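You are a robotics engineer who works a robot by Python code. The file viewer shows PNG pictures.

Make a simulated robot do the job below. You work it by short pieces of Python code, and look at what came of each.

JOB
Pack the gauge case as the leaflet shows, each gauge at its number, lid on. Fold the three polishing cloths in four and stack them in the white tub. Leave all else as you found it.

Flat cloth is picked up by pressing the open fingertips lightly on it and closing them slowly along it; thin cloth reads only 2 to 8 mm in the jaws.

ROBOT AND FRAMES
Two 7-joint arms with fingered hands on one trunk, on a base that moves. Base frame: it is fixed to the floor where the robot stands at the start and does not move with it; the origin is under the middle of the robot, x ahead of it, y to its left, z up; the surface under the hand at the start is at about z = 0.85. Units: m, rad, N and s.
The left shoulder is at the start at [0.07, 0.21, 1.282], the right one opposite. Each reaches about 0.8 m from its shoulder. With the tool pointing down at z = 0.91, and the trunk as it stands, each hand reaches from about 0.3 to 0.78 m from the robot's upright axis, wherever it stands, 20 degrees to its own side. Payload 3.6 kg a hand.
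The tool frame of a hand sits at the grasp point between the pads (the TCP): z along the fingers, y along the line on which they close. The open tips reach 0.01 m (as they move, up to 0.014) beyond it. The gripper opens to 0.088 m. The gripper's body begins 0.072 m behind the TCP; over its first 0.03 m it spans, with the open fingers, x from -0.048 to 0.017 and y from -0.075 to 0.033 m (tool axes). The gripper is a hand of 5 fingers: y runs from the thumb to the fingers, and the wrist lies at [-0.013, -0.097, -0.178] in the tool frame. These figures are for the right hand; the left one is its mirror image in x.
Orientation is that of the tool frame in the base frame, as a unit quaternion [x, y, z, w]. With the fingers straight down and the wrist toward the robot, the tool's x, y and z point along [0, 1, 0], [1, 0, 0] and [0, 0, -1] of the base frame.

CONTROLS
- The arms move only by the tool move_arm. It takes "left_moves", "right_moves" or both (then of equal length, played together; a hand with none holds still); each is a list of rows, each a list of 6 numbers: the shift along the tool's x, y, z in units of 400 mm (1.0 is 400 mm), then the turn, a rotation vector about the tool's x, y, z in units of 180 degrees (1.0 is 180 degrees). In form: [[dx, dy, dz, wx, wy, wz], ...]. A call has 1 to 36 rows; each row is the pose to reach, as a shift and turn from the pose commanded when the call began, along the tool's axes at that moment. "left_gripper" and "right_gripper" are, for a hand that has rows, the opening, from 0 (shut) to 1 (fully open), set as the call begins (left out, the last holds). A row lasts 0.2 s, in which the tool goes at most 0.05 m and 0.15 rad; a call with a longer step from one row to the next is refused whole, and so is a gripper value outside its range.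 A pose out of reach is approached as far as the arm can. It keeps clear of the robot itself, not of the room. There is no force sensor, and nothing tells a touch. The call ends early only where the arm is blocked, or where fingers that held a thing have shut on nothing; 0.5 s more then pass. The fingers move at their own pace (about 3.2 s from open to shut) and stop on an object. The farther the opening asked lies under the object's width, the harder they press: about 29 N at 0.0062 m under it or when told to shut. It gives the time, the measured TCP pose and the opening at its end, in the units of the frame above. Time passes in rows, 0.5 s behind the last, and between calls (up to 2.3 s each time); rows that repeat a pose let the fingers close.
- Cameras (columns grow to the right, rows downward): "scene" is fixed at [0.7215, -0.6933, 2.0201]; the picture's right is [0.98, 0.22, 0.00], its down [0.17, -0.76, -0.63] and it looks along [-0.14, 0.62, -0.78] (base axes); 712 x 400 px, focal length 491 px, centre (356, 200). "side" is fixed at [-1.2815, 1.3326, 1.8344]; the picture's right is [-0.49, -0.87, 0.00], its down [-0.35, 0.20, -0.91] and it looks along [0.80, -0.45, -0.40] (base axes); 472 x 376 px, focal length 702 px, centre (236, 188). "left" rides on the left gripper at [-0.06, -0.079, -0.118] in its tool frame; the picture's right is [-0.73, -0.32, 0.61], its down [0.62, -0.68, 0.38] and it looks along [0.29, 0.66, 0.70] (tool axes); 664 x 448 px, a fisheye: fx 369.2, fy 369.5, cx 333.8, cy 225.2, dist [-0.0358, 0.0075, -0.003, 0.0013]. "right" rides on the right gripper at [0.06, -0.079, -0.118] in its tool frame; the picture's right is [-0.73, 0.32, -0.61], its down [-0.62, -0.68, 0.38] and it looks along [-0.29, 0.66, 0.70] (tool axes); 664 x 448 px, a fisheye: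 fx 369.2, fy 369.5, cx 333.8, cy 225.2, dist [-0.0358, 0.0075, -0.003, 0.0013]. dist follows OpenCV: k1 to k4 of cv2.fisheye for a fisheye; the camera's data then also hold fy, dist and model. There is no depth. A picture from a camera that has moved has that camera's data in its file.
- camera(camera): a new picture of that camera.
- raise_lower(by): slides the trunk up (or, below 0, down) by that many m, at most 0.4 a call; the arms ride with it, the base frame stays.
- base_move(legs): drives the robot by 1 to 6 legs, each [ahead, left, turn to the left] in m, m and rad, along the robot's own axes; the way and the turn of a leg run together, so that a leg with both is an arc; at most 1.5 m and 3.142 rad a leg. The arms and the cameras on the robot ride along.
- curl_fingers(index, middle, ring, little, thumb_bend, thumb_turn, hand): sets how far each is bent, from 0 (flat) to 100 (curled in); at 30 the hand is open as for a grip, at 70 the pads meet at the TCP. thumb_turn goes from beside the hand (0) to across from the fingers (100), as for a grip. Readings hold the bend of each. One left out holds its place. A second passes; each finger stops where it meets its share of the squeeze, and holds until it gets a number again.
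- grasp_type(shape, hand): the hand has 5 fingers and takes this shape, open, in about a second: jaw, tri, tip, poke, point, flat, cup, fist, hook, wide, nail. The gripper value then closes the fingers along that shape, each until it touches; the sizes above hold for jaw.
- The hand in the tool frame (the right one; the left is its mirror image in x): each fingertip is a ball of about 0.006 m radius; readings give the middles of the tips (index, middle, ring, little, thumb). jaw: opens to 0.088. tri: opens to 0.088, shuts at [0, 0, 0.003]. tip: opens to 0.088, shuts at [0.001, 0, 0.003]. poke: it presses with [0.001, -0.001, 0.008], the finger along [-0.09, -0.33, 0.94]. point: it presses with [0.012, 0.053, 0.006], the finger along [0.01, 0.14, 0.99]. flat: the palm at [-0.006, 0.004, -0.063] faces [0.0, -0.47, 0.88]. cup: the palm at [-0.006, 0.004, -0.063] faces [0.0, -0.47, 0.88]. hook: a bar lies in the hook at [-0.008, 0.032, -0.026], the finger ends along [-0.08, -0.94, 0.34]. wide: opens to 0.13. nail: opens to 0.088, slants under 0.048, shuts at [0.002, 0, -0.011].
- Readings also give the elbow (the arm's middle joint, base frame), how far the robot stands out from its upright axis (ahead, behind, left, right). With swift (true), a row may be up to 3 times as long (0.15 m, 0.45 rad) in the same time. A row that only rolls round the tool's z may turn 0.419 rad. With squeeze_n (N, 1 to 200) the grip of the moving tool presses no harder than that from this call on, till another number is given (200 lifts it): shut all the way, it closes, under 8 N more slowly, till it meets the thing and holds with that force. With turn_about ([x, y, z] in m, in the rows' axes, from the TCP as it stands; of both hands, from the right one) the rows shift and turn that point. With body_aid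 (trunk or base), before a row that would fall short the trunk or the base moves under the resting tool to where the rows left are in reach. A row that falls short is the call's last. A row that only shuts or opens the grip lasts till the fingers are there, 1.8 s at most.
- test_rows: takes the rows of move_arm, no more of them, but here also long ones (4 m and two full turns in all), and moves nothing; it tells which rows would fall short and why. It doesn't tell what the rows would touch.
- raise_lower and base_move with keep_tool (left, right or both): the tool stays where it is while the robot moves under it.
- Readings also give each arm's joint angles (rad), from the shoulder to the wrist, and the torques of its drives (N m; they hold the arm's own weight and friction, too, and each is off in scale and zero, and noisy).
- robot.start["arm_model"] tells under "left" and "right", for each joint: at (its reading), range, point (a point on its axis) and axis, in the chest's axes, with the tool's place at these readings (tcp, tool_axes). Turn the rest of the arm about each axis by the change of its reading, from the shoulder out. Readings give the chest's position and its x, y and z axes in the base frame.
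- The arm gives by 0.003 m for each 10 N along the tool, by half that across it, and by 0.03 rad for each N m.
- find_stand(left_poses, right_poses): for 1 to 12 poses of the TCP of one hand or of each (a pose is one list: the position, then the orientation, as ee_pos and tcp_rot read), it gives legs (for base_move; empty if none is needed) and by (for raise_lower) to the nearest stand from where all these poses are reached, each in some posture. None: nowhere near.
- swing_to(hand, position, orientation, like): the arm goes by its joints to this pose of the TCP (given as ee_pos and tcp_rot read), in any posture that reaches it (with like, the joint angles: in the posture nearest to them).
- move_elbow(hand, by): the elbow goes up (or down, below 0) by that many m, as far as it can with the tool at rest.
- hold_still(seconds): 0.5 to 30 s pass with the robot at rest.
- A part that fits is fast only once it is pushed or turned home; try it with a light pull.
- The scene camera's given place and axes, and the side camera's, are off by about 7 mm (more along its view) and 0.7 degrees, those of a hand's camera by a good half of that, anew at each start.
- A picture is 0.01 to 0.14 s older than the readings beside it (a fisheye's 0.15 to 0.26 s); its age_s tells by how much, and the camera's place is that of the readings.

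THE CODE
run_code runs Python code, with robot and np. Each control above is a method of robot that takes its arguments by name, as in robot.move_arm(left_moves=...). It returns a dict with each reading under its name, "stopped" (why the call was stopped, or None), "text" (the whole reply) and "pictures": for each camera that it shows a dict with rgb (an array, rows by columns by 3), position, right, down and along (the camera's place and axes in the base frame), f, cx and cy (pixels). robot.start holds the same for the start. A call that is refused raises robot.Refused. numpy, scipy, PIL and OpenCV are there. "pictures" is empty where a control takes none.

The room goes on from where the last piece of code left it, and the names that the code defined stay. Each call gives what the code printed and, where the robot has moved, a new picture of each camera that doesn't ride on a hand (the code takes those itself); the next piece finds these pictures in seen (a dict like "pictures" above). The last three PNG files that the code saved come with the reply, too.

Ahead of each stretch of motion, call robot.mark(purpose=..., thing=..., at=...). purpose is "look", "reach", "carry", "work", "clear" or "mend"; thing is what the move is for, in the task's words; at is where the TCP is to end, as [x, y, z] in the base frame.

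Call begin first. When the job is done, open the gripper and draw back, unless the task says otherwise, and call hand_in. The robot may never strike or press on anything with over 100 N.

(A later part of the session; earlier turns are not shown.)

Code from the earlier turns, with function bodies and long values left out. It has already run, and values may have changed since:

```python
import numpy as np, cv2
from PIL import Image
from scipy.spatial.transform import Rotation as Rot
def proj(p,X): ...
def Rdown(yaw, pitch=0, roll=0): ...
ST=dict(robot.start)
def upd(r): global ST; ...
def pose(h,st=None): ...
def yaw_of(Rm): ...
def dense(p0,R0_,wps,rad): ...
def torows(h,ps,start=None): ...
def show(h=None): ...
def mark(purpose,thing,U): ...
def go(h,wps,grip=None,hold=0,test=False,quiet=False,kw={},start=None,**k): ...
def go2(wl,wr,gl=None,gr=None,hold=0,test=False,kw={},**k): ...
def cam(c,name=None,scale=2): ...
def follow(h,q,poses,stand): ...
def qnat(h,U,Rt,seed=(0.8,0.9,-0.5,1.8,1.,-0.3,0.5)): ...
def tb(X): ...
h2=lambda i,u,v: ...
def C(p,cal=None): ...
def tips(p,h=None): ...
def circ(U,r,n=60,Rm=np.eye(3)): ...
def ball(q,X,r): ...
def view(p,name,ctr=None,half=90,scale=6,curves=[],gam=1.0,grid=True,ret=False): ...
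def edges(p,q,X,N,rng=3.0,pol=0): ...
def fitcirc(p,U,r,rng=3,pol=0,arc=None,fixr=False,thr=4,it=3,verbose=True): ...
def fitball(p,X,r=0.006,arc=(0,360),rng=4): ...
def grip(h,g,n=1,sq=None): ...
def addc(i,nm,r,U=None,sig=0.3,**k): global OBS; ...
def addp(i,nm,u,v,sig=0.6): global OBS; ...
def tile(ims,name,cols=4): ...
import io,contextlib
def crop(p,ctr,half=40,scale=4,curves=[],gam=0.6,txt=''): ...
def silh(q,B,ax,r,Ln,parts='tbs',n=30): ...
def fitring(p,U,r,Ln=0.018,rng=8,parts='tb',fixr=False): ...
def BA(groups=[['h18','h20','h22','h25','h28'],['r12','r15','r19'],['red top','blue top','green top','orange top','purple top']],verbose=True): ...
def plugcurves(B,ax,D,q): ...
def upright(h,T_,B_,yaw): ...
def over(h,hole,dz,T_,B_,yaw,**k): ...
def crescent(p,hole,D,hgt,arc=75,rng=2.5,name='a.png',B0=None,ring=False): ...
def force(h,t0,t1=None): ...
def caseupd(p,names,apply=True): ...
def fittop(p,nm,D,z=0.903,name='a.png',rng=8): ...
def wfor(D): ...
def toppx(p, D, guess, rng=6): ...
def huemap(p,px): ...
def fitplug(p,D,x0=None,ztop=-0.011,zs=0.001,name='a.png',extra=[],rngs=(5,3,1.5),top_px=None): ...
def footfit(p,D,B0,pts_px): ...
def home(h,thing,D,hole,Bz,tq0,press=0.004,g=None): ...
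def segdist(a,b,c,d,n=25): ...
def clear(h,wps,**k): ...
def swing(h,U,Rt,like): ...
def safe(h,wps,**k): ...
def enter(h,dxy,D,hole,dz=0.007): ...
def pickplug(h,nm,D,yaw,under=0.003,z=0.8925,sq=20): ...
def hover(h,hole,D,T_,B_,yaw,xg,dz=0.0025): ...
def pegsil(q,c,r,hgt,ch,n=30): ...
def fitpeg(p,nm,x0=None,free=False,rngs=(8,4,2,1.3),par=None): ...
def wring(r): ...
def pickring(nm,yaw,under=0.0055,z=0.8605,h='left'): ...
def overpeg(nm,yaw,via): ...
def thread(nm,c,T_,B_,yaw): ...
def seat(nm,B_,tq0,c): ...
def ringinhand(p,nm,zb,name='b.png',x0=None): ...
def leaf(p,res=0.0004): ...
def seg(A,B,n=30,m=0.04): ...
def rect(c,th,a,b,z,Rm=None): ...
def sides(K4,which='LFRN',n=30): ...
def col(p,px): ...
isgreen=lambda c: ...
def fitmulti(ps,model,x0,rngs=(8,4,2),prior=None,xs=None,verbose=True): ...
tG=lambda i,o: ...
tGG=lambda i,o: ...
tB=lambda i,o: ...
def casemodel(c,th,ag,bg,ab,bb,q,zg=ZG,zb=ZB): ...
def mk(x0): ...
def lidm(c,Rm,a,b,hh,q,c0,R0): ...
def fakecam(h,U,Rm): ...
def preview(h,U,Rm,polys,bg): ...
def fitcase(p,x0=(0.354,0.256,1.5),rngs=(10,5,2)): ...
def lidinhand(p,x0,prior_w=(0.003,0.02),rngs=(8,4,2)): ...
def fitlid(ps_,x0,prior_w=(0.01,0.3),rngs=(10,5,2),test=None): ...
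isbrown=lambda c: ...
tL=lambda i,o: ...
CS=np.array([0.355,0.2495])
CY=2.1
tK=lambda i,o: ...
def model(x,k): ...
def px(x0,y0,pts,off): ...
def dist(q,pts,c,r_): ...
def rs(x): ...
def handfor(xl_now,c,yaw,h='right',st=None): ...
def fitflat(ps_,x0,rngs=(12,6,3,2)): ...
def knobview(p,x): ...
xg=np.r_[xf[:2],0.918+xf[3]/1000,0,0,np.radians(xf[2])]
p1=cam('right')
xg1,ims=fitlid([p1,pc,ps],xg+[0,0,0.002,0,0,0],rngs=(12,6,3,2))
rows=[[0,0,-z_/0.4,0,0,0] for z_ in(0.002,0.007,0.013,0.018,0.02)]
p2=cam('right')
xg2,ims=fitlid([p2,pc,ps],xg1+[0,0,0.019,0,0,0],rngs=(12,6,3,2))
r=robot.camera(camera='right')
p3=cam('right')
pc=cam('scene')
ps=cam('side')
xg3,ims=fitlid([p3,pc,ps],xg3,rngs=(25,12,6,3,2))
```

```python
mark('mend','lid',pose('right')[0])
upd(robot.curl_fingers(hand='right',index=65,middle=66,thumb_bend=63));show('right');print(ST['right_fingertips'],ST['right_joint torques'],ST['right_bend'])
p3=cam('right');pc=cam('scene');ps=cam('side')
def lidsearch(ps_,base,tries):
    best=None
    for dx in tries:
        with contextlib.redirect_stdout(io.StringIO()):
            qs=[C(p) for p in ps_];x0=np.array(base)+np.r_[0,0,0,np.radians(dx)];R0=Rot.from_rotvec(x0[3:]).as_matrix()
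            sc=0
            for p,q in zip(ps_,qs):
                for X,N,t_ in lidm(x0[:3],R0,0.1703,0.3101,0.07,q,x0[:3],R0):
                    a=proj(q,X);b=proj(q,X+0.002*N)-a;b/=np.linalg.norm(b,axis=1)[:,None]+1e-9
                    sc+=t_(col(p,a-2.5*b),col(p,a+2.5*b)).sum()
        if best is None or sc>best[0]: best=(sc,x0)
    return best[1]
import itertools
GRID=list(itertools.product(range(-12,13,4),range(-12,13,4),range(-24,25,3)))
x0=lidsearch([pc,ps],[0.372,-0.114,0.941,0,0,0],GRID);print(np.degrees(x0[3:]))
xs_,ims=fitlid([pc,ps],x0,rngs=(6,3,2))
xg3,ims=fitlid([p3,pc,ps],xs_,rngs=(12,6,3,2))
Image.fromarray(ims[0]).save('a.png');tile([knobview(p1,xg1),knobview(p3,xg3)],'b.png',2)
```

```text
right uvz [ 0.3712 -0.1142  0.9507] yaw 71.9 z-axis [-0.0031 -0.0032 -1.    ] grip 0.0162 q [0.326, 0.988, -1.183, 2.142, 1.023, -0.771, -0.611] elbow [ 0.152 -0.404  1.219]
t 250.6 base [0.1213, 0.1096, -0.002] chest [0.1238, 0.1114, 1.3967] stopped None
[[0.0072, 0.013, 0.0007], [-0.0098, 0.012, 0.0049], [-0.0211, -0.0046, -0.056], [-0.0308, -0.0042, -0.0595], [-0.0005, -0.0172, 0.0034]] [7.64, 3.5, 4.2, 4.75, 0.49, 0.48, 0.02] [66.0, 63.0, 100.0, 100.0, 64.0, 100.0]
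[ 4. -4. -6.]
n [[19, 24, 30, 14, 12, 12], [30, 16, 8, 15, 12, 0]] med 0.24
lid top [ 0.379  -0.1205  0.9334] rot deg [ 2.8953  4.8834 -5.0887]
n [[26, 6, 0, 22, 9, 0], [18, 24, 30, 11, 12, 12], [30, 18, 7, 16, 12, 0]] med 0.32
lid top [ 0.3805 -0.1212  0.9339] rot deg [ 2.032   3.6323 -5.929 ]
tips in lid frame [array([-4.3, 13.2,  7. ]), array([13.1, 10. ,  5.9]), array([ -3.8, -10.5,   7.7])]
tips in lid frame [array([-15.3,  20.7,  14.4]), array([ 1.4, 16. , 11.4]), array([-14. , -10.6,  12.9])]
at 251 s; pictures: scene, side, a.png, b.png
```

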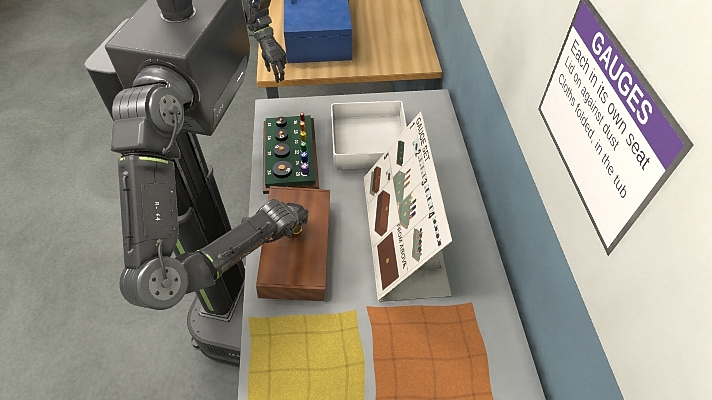

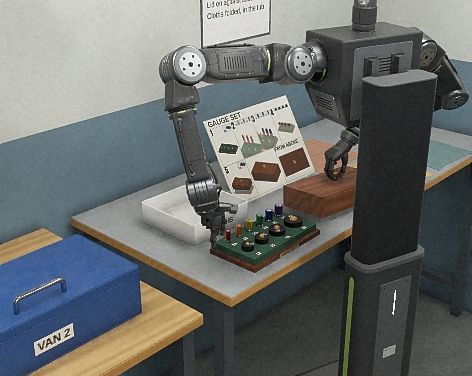

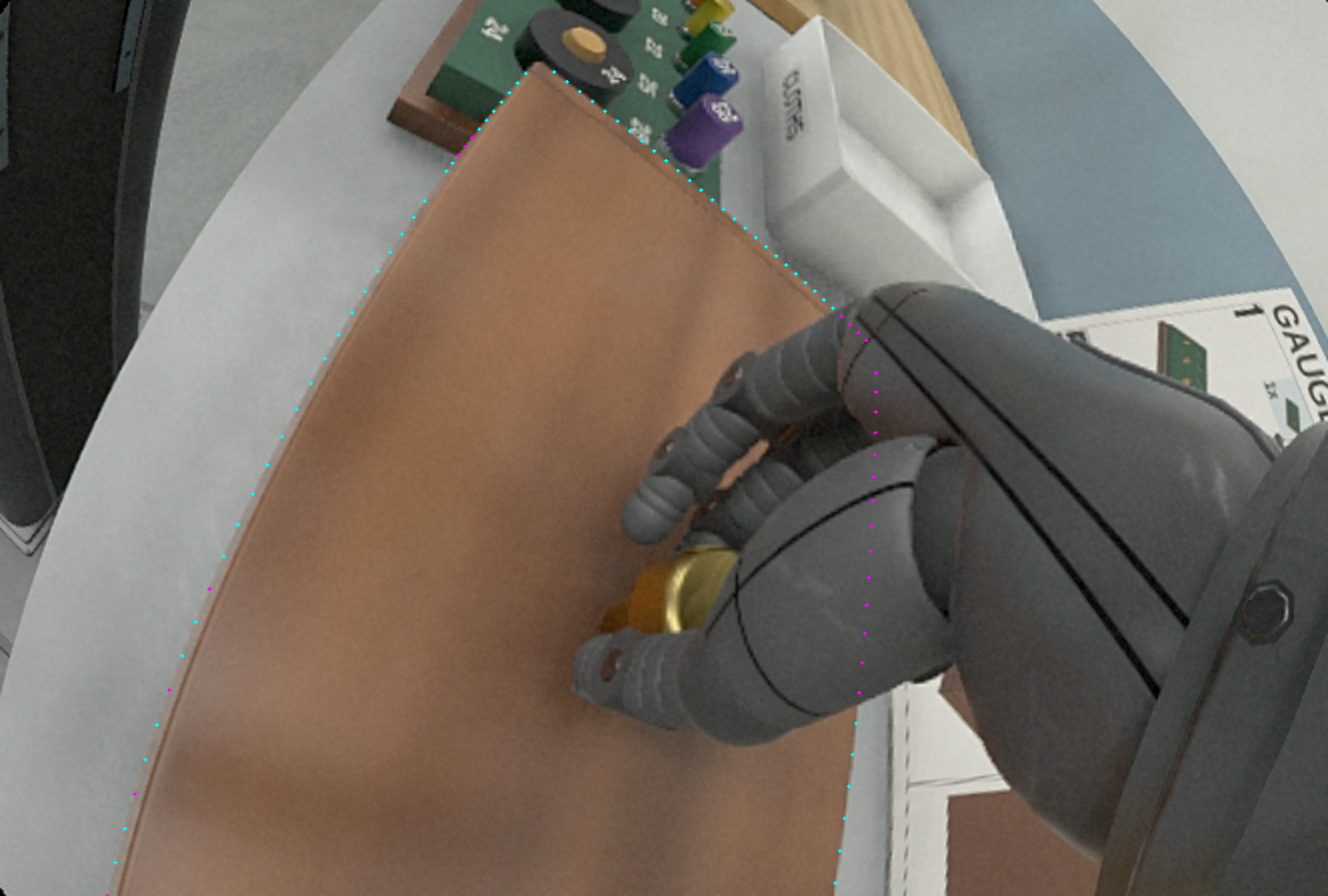

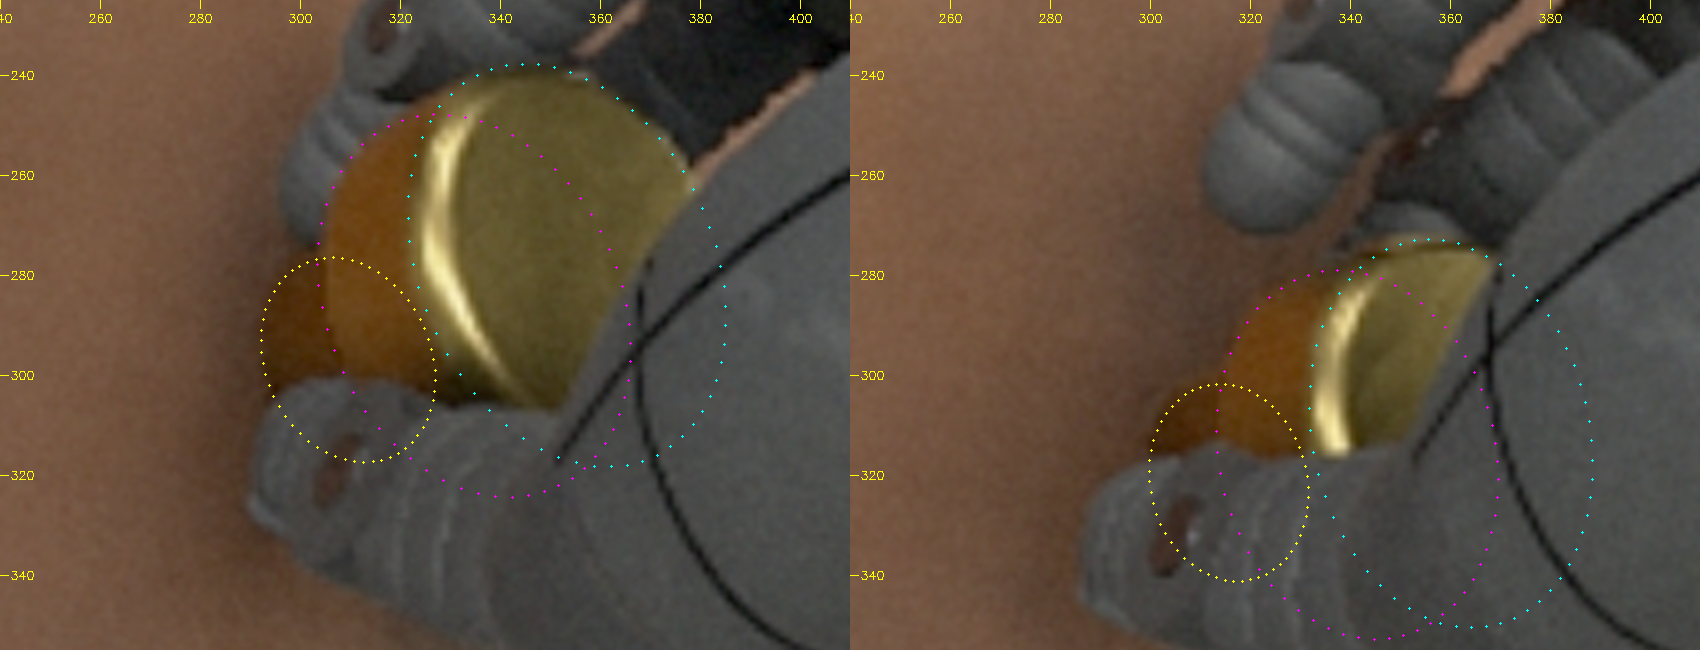

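```python
a,Rm=pose('right')
rows=[[0,0,z_/0.4,0,0,0] for z_ in(0.005,0.011,0.015,0.0165)]
upd(robot.move_arm(right_moves=rows));show('right')
grip('right',0.056/0.088)
a,Rm=pose('right')
go('right',[(a+[0.002,-0.002,0.04],Rdown(66))],v=0.02)
upd(robot.grasp_type(shape='jaw',hand='right'));print(ST['right_fingertips'],ST['right_bend'])
p0=cam('right','r.png');pc=cam('scene');ps=cam('side')
x0=lidsearch([pc,ps],[0.379,-0.12,0.919,0,0,0],[(0,0,a_) for a_ in range(-24,25,2)])
xf,ims=fitflat([pc,ps],[x0[0],x0[1],np.degrees(x0[5])])
xf,ims=fitflat([p0],xf,rngs=(10,4,2));Image.fromarray(ims[0]).save('a.png')
```

```text
right uvz [ 0.3712 -0.1135  0.9354] yaw 71.9 z-axis [-0.0031 -0.0032 -1.    ] grip 0.0156 q [0.316, 0.965, -1.196, 2.091, 1.021, -0.744, -0.642] elbow [ 0.153 -0.399  1.213]
t 251.9 base [0.1213, 0.1096, -0.002] chest [0.1232, 0.1117, 1.3968] stopped None
t 253.7 grip 0.0567 tips [[0.007, 0.0342, 0.0031], [-0.0071, 0.0341, 0.0026], [0.0002, -0.035, 0.0027]] stopped None [ 0.3709 -0.1139  0.9341]
right uvz [ 0.3728 -0.116   0.9738] yaw 66.2 z-axis [ 0.0014  0.0038 -1.    ] grip 0.0567 q [0.293, 1.031, -1.127, 2.232, 0.942, -0.775, -0.445] elbow [ 0.142 -0.41   1.228]
t 255.0 base [0.1213, 0.1096, -0.002] chest [0.1234, 0.1116, 1.3967] stopped None
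[[0.0051, 0.0486, 0.0019], [-0.0092, 0.0493, 0.0031], [-0.0242, 0.0443, 0.0011], [-0.0363, 0.039, -0.0116], [-0.0002, -0.0491, 0.0015]] [32.0, 31.0, 34.0, 43.0, 36.0, 98.0]
n [[10, 28, 30, 16, 12, 12], [25, 11, 7, 16, 12, 0]] med 0.21
lid [ 0.3803 -0.1216 -6.4051  2.3095]
n [[22, 4, 0, 25, 8, 0]] med 0.17
lid [ 0.3839 -0.1201 -5.9483  0.9243]
at 258 s; pictures: scene, side, r.png, a.png
```

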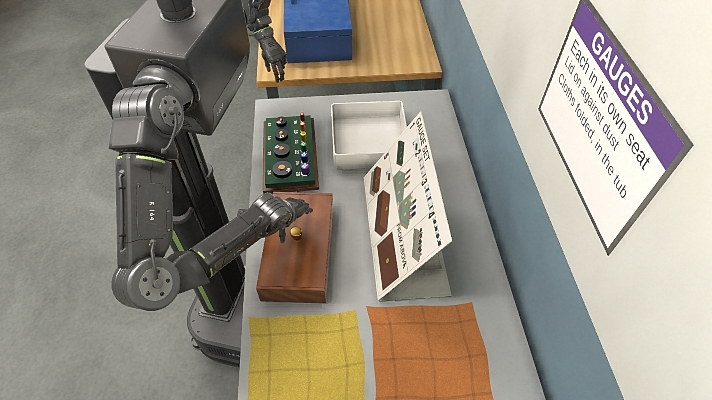

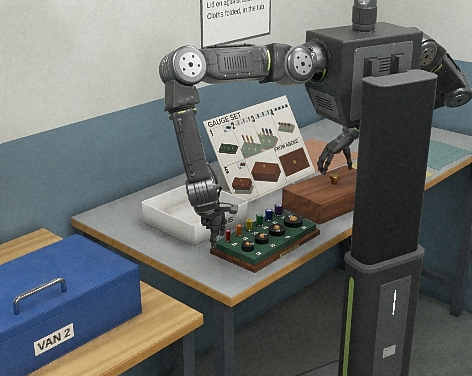

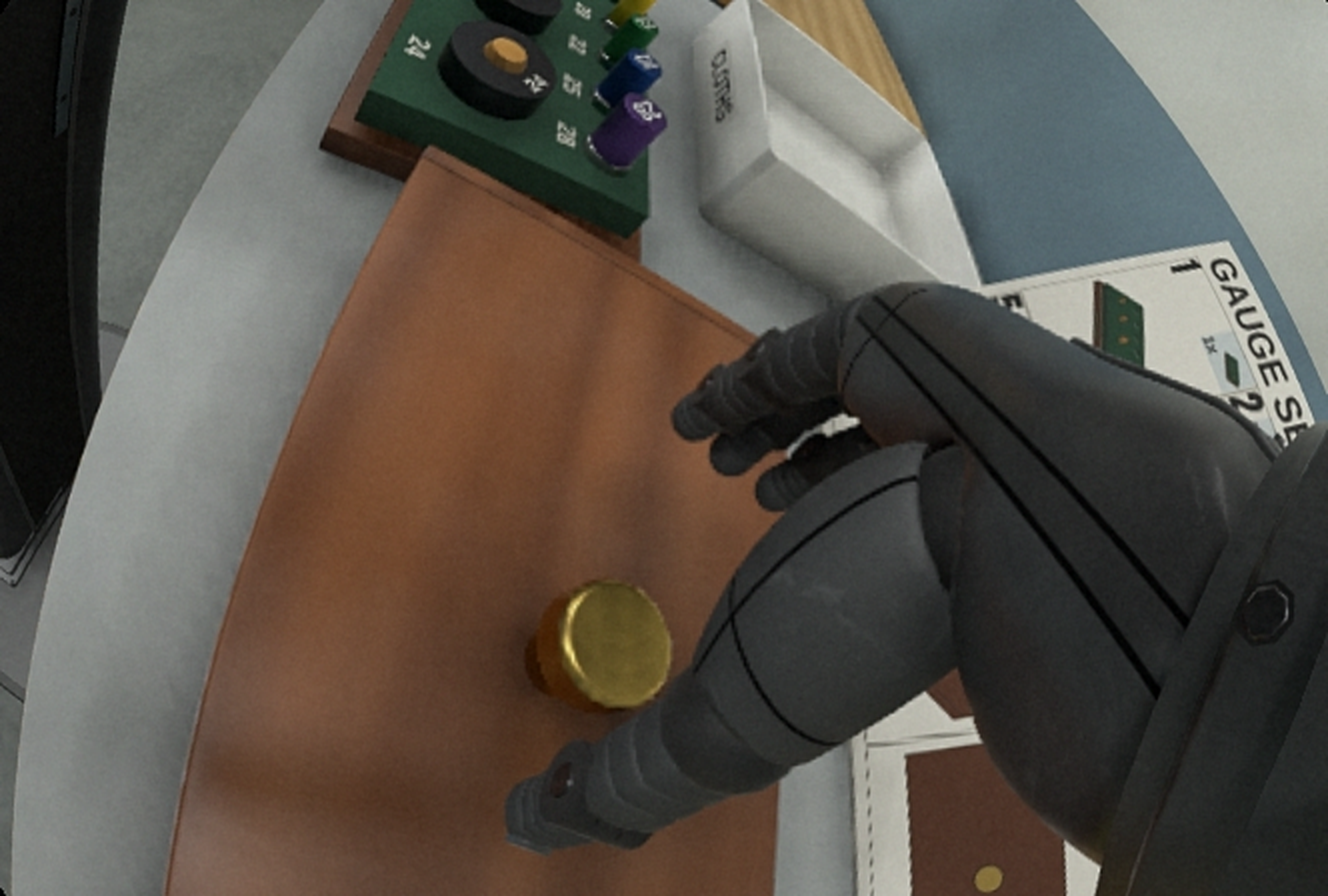

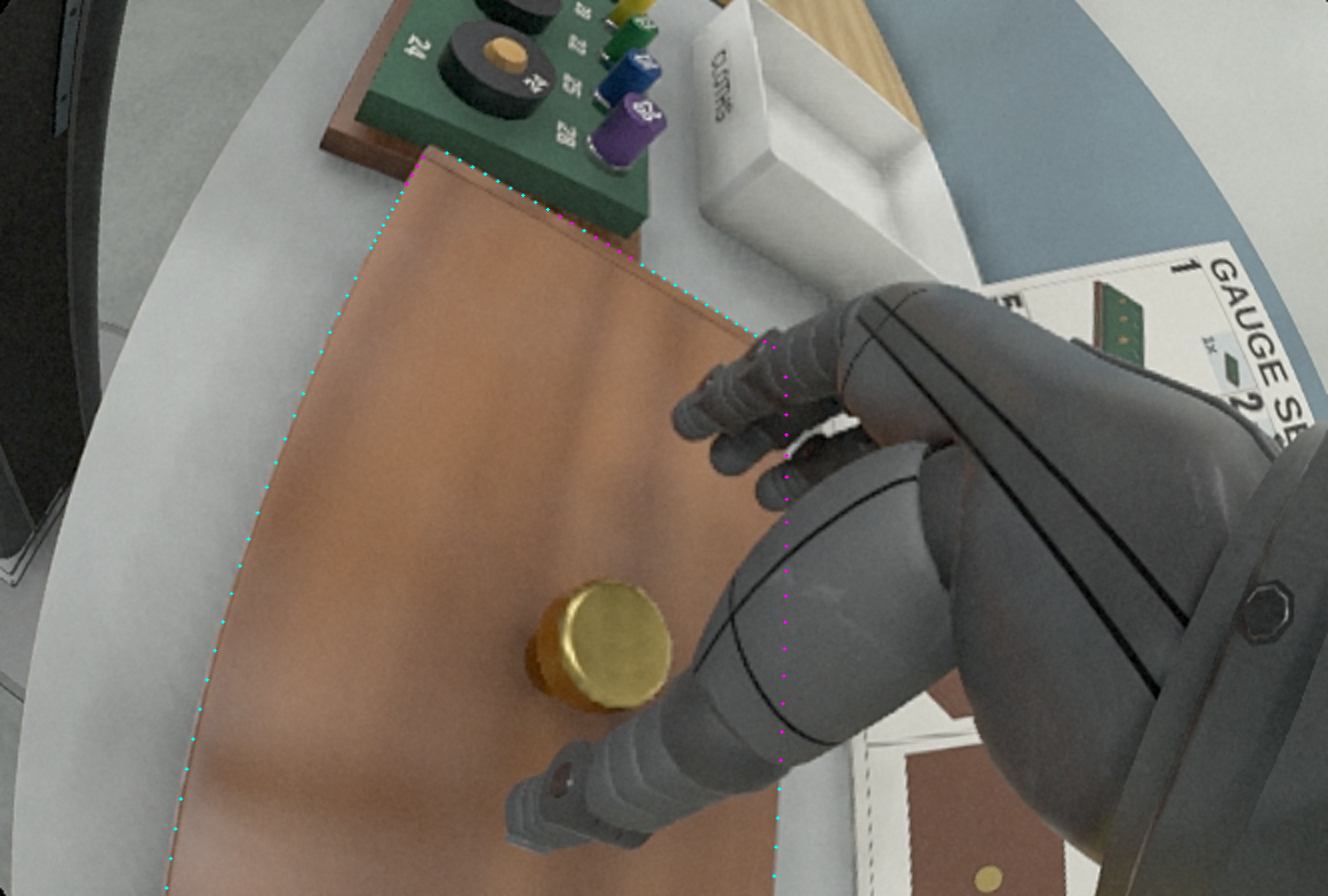

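```python
KN=np.array([0.3837,-0.1202]);YL=66;Rm=Rdown(YL);U=np.r_[KN,0.9308]-Rm@[-0.0015,0.0005,0]
mark('mend','lid',U)
go('right',[(U+[0,0,0.022],Rm),(U,Rm)],v=0.012,grip=0.047/0.088,kw=dict(squeeze_n=18),rad=0.01)
p0=cam('right')
xf,ims=fitflat([p0],[KN[0],KN[1],-6.0],rngs=(8,4,2))
K=np.r_[xf[:2],0.9485];a,Rm=pose('right');print('knob in tool',Rm.T@(K-a),ST['right_fingertips'],ST['right_bend'])
xg=np.r_[xf[:2],0.918+xf[3]/1000,0,0,np.radians(xf[2])]
Image.fromarray(knobview(p0,xg)).save('b.png')
```

```text
right uvz [ 0.3824 -0.1206  0.9311] yaw 66.1 z-axis [-0.0014 -0.0037 -1.    ] grip 0.0465 q [0.288, 0.962, -1.162, 2.072, 0.965, -0.712, -0.545] elbow [ 0.149 -0.397  1.211]
t 260.9 base [0.1213, 0.1096, -0.002] chest [0.1235, 0.1116, 1.3967] stopped None
n [[30, 6, 0, 21]] med 0.09
lid [ 0.3824 -0.1216 -6.1132  1.5691]
knob in tool [-0.0005 -0.001  -0.0174] [[0.0044, 0.029, 0.0033], [-0.0087, 0.0293, 0.0032], [-0.0233, 0.0299, -0.0004], [-0.0361, 0.0314, -0.0098], [0.0001, -0.0302, 0.002]] [49.0, 49.0, 48.0, 49.0, 49.0, 100.0]
tips in lid frame [array([ 4.5, 30. ,  8.1]), array([17. , 26.3,  8.2]), array([ -9.5, -27.7,   9.7])]
at 261 s; pictures: scene, side, b.png
```

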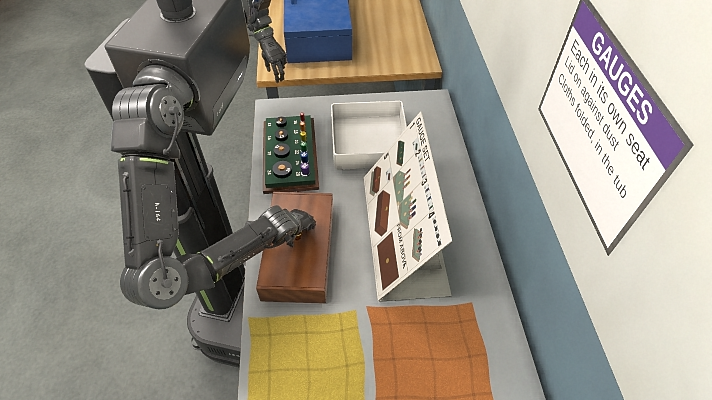

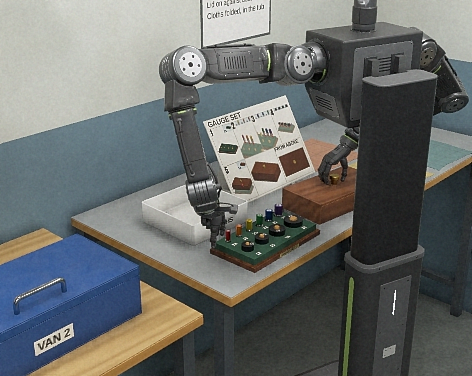

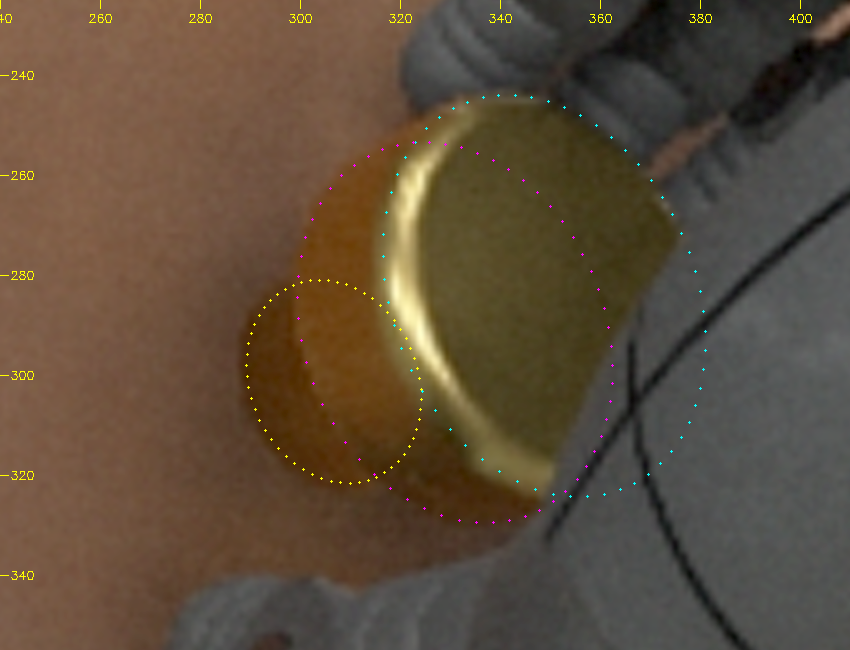

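```python
upd(robot.curl_fingers(hand='right',index=65,middle=66,ring=77,little=72,thumb_bend=66));show('right');print(ST['right_fingertips'],ST['right_joint torques'],ST['right_bend'])
p1=cam('right');pc=cam('scene');ps=cam('side')
xg1,ims=fitlid([p1,pc,ps],xg+[0,0,0.001,0,0,0],rngs=(12,6,3,2))
Image.fromarray(ims[0]).save('a.png');Image.fromarray(knobview(p1,xg1)).save('b.png')
```

```text
right uvz [ 0.3821 -0.1203  0.9321] yaw 66.1 z-axis [ 0.0019 -0.0007 -1.    ] grip 0.0147 q [0.288, 0.965, -1.162, 2.073, 0.967, -0.707, -0.546] elbow [ 0.149 -0.398  1.212]
t 262.2 base [0.1213, 0.1096, -0.002] chest [0.123, 0.1118, 1.3967] stopped None
[[0.0048, 0.0162, 0.0038], [-0.0097, 0.0148, 0.0043], [-0.0215, 0.0004, -0.0081], [-0.0344, 0.0046, -0.0123], [0.0009, -0.0141, 0.0038]] [4.69, 4.17, 2.88, 2.53, 0.13, -0.15, 0.04] [60.0, 60.0, 75.0, 72.0, 67.0, 100.0]
n [[30, 7, 0, 22], [9, 27, 30, 15, 10, 12], [23, 16, 7, 16, 12, 0]] med 0.34
lid top [ 0.3834 -0.1202  0.9206] rot deg [ 0.1984  0.1074 -6.2506]
tips in lid frame [array([-0.9, 16.7,  7.6]), array([12.5, 11. ,  7.2]), array([ -6.4, -13.3,   7.7])]
at 262 s; pictures: scene, side, a.png, b.png
```

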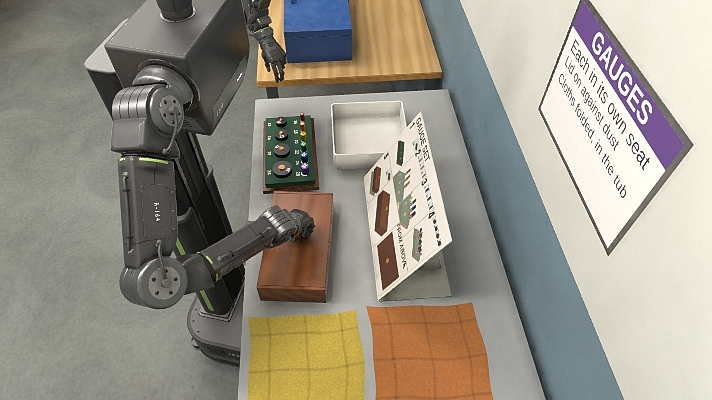

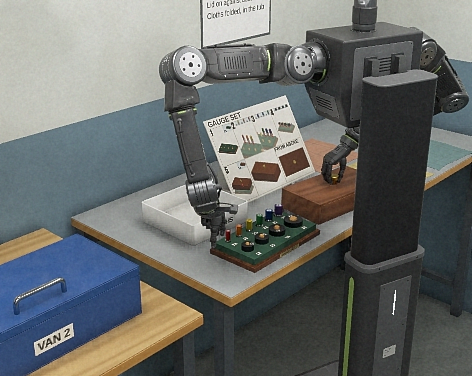

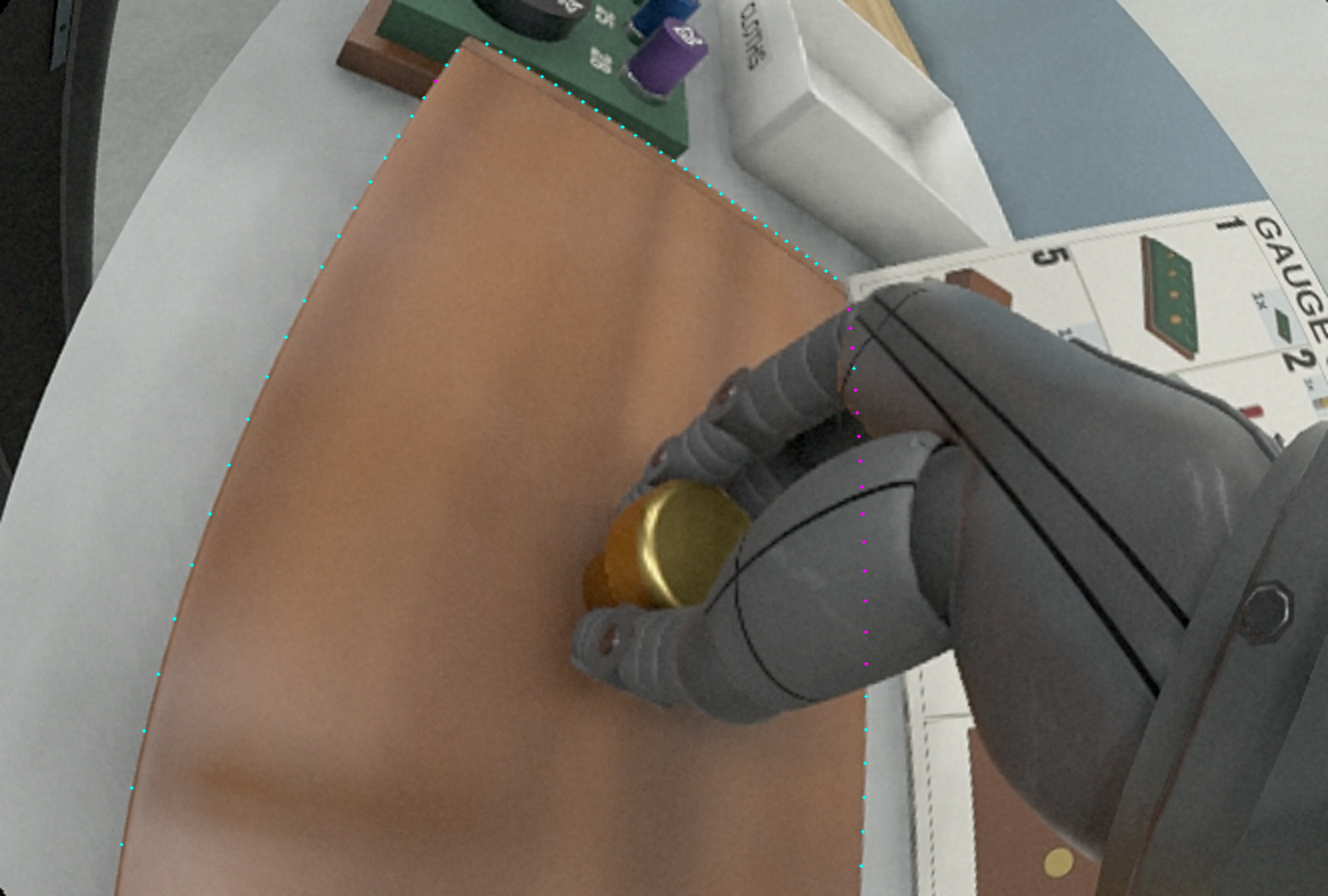

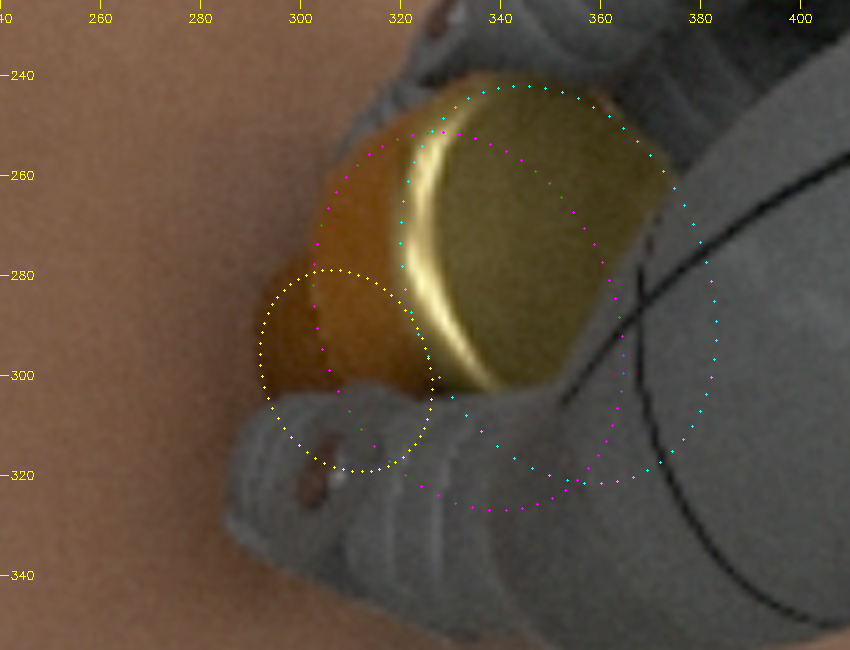

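```python
mark('carry','lid',np.r_[CS,0.948])
rows=[[0,0,-z_/0.4,0,0,0] for z_ in(0.002,0.006,0.011,0.016,0.02,0.022,0.023)]
upd(robot.move_arm(right_moves=rows));show('right');print(ST['right_fingertips'],ST['right_joint torques'],ST['right_bend'])
p2=cam('right');pc=cam('scene');ps=cam('side')
x0=lidsearch([pc,ps],[0.383,-0.12,0.941,0,0,0],GRID);print(np.degrees(x0[3:]))
xs_,ims=fitlid([pc,ps],x0,rngs=(6,3,2))
xg2,ims=fitlid([p2,pc,ps],xs_,rngs=(12,6,3,2))
Image.fromarray(ims[0]).save('a.png');tile([knobview(p1,xg1),knobview(p2,xg2)],'b.png',2)
```

```text
right uvz [ 0.3827 -0.1202  0.9542] yaw 66.0 z-axis [-0.0021 -0.0056 -1.    ] grip 0.0138 q [0.304, 0.991, -1.141, 2.147, 0.962, -0.757, -0.496] elbow [ 0.149 -0.403  1.219]
t 264.0 base [0.1213, 0.1096, -0.002] chest [0.1238, 0.1114, 1.3967] stopped None
[[0.0049, 0.0153, 0.0053], [-0.0093, 0.0126, 0.0057], [-0.0207, -0.0101, -0.0135], [-0.034, 0.0041, -0.0118], [-0.0003, -0.0125, 0.0018]] [7.21, 3.76, 4.88, 5.29, 0.52, 0.45, 0.11] [59.0, 60.0, 79.0, 72.0, 64.0, 100.0]
[-4.  4. -9.]
n [[15, 29, 30, 11, 12, 12], [30, 15, 1, 15, 12, 0]] med 0.21
lid top [ 0.3809 -0.1197  0.9419] rot deg [-2.9268  6.332  -8.5711]
n [[30, 6, 0, 13, 9, 0], [14, 28, 30, 13, 12, 12], [30, 15, 1, 15, 12, 0]] med 0.25
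lid top [ 0.3814 -0.1202  0.943 ] rot deg [-3.5704  5.8145 -8.6087]
tips in lid frame [array([-0.9, 16.7,  7.6]), array([12.5, 11. ,  7.2]), array([ -6.4, -13.3,   7.7])]
tips in lid frame [array([-0. , 15.7,  6.9]), array([13. ,  9.3,  7.3]), array([ -2.6, -12.6,   8.4])]
at 264 s; pictures: scene, side, a.png, b.png
```

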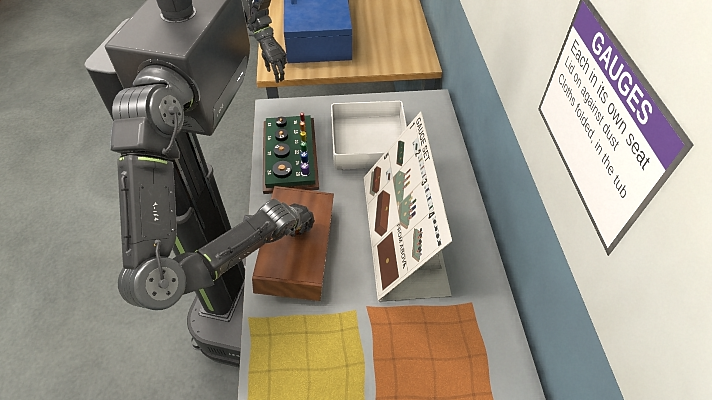

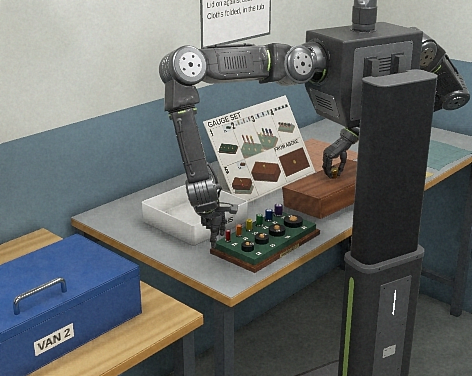

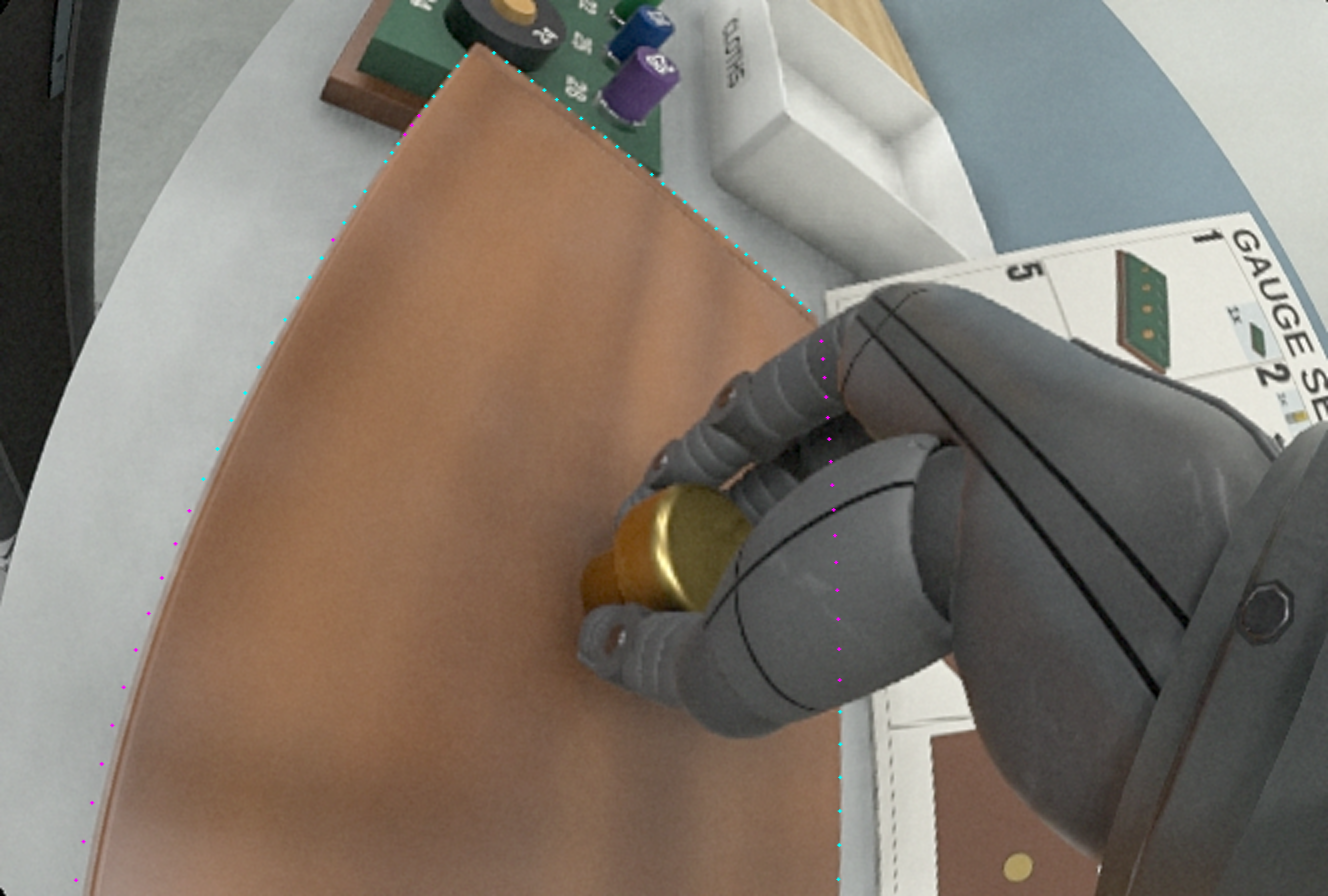

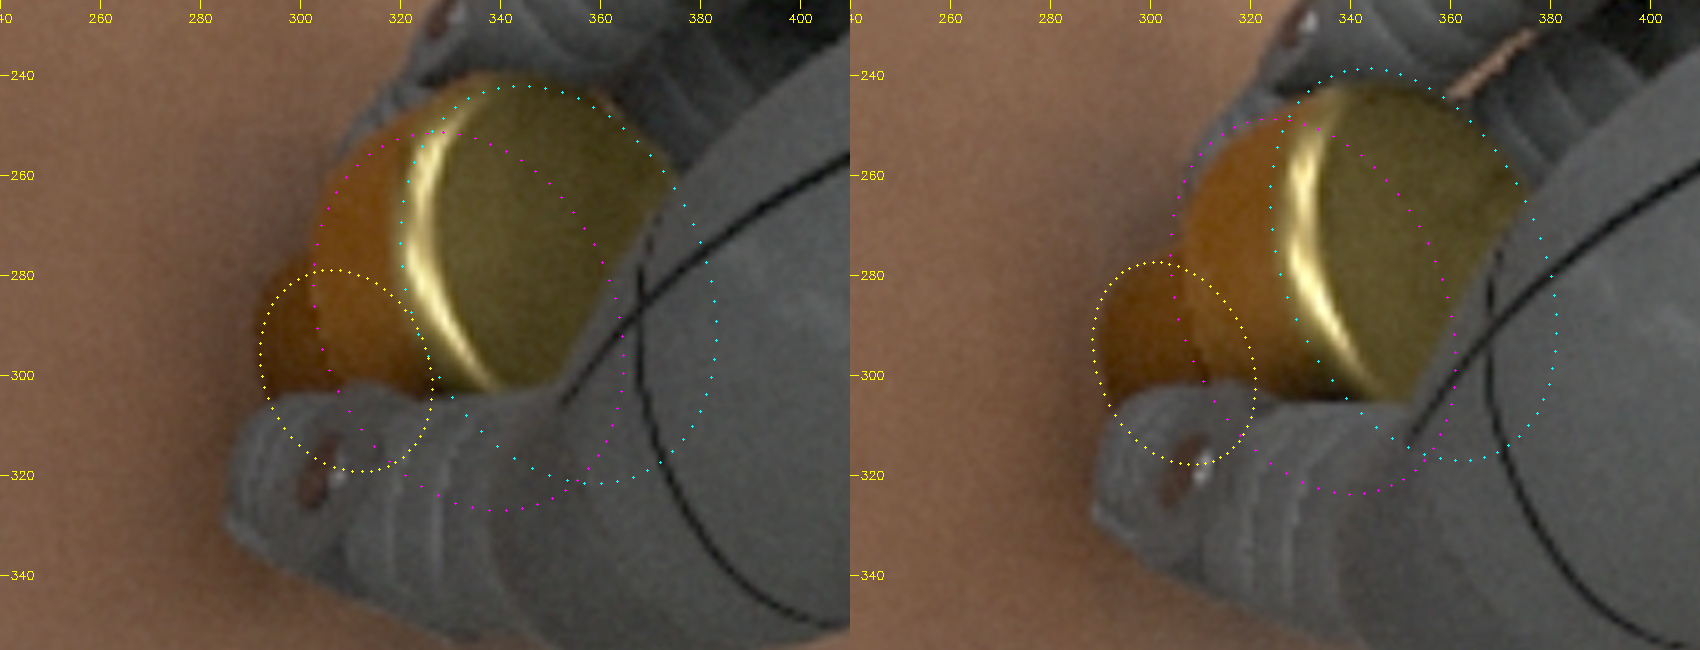

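```python
def inhand(x,st=None):
    a,Rm=pose('right',st) if st else pose('right');return Rm.T@(x[:3]-a),Rm.T@Rot.from_rotvec(x[3:]).as_matrix()
def predict(ih):
    a,Rm=pose('right');return np.r_[a+Rm@ih[0],Rot.from_matrix(Rm@ih[1]).as_rotvec()]
def cmpih(i0,i1): print('in-hand change mm',(i1[0]-i0[0])*1000,'deg',np.degrees(Rot.from_matrix(i1[1]@i0[1].T).as_rotvec()))
xg2=(xg2+xs_)/2;ih=inhand(xg2)
U,Rm=handfor(xg2,[0.372,-0.115,0.952],CY)
safe('right',[(U,Rm)],v=0.01,w=0.035)
print(ST['right_fingertips'],ST['right_bend'])
p3=cam('right');pc=cam('scene');ps=cam('side')
x0=predict(ih);x0=lidsearch([pc,ps],x0,list(itertools.product(range(-8,9,4),range(-8,9,4),range(-12,13,3))))
xs_,ims=fitlid([pc,ps],x0,rngs=(6,3,2))
xg3,ims=fitlid([p3,pc,ps],xs_,rngs=(12,6,3,2));ih3=inhand(xg3);cmpih(ih,ih3)
Image.fromarray(ims[0]).save('a.png');tile([knobview(p2,xg2),knobview(p3,xg3)],'b.png',2)
```

```text
right uvz [ 0.3722 -0.1164  0.9636] yaw 77.0 z-axis [ 0.098   0.0645 -0.9931] grip 0.0138 q [0.333, 1.054, -1.196, 2.162, 1.15, -0.654, -0.826] elbow [ 0.144 -0.414  1.235]
t 265.9 base [0.1213, 0.1096, -0.002] chest [0.124, 0.1113, 1.3967] stopped None
[[0.0045, 0.017, 0.005], [-0.0093, 0.0126, 0.0057], [-0.0207, -0.0101, -0.0135], [-0.034, 0.0041, -0.0118], [-0.0003, -0.0125, 0.0018]] [59.0, 61.0, 79.0, 72.0, 64.0, 100.0]
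n [[27, 25, 30, 18, 12, 12], [30, 16, 3, 13, 12, 0]] med 0.22
lid top [ 0.3714 -0.1142  0.9515] rot deg [0.8036 0.5635 1.756 ]
n [[26, 6, 0, 13, 1, 0], [27, 26, 30, 18, 12, 12], [30, 17, 5, 14, 12, 0]] med 0.30
lid top [ 0.3717 -0.1149  0.9528] rot deg [-0.199   0.3492  1.9325]
in-hand change mm [ 0.2352  0.7328 -0.9125] deg [0.4354 0.2627 0.2595]
tips in lid frame [array([ 0.2, 15.5,  7.4]), array([13.2,  9.1,  7.9]), array([ -2.4, -12.8,   9. ])]
tips in lid frame [array([ 1. , 16.3,  7. ]), array([13.2,  8.4,  7.1]), array([ -2.3, -13.6,   7.9])]
at 266 s; pictures: scene, side, a.png, b.png
```

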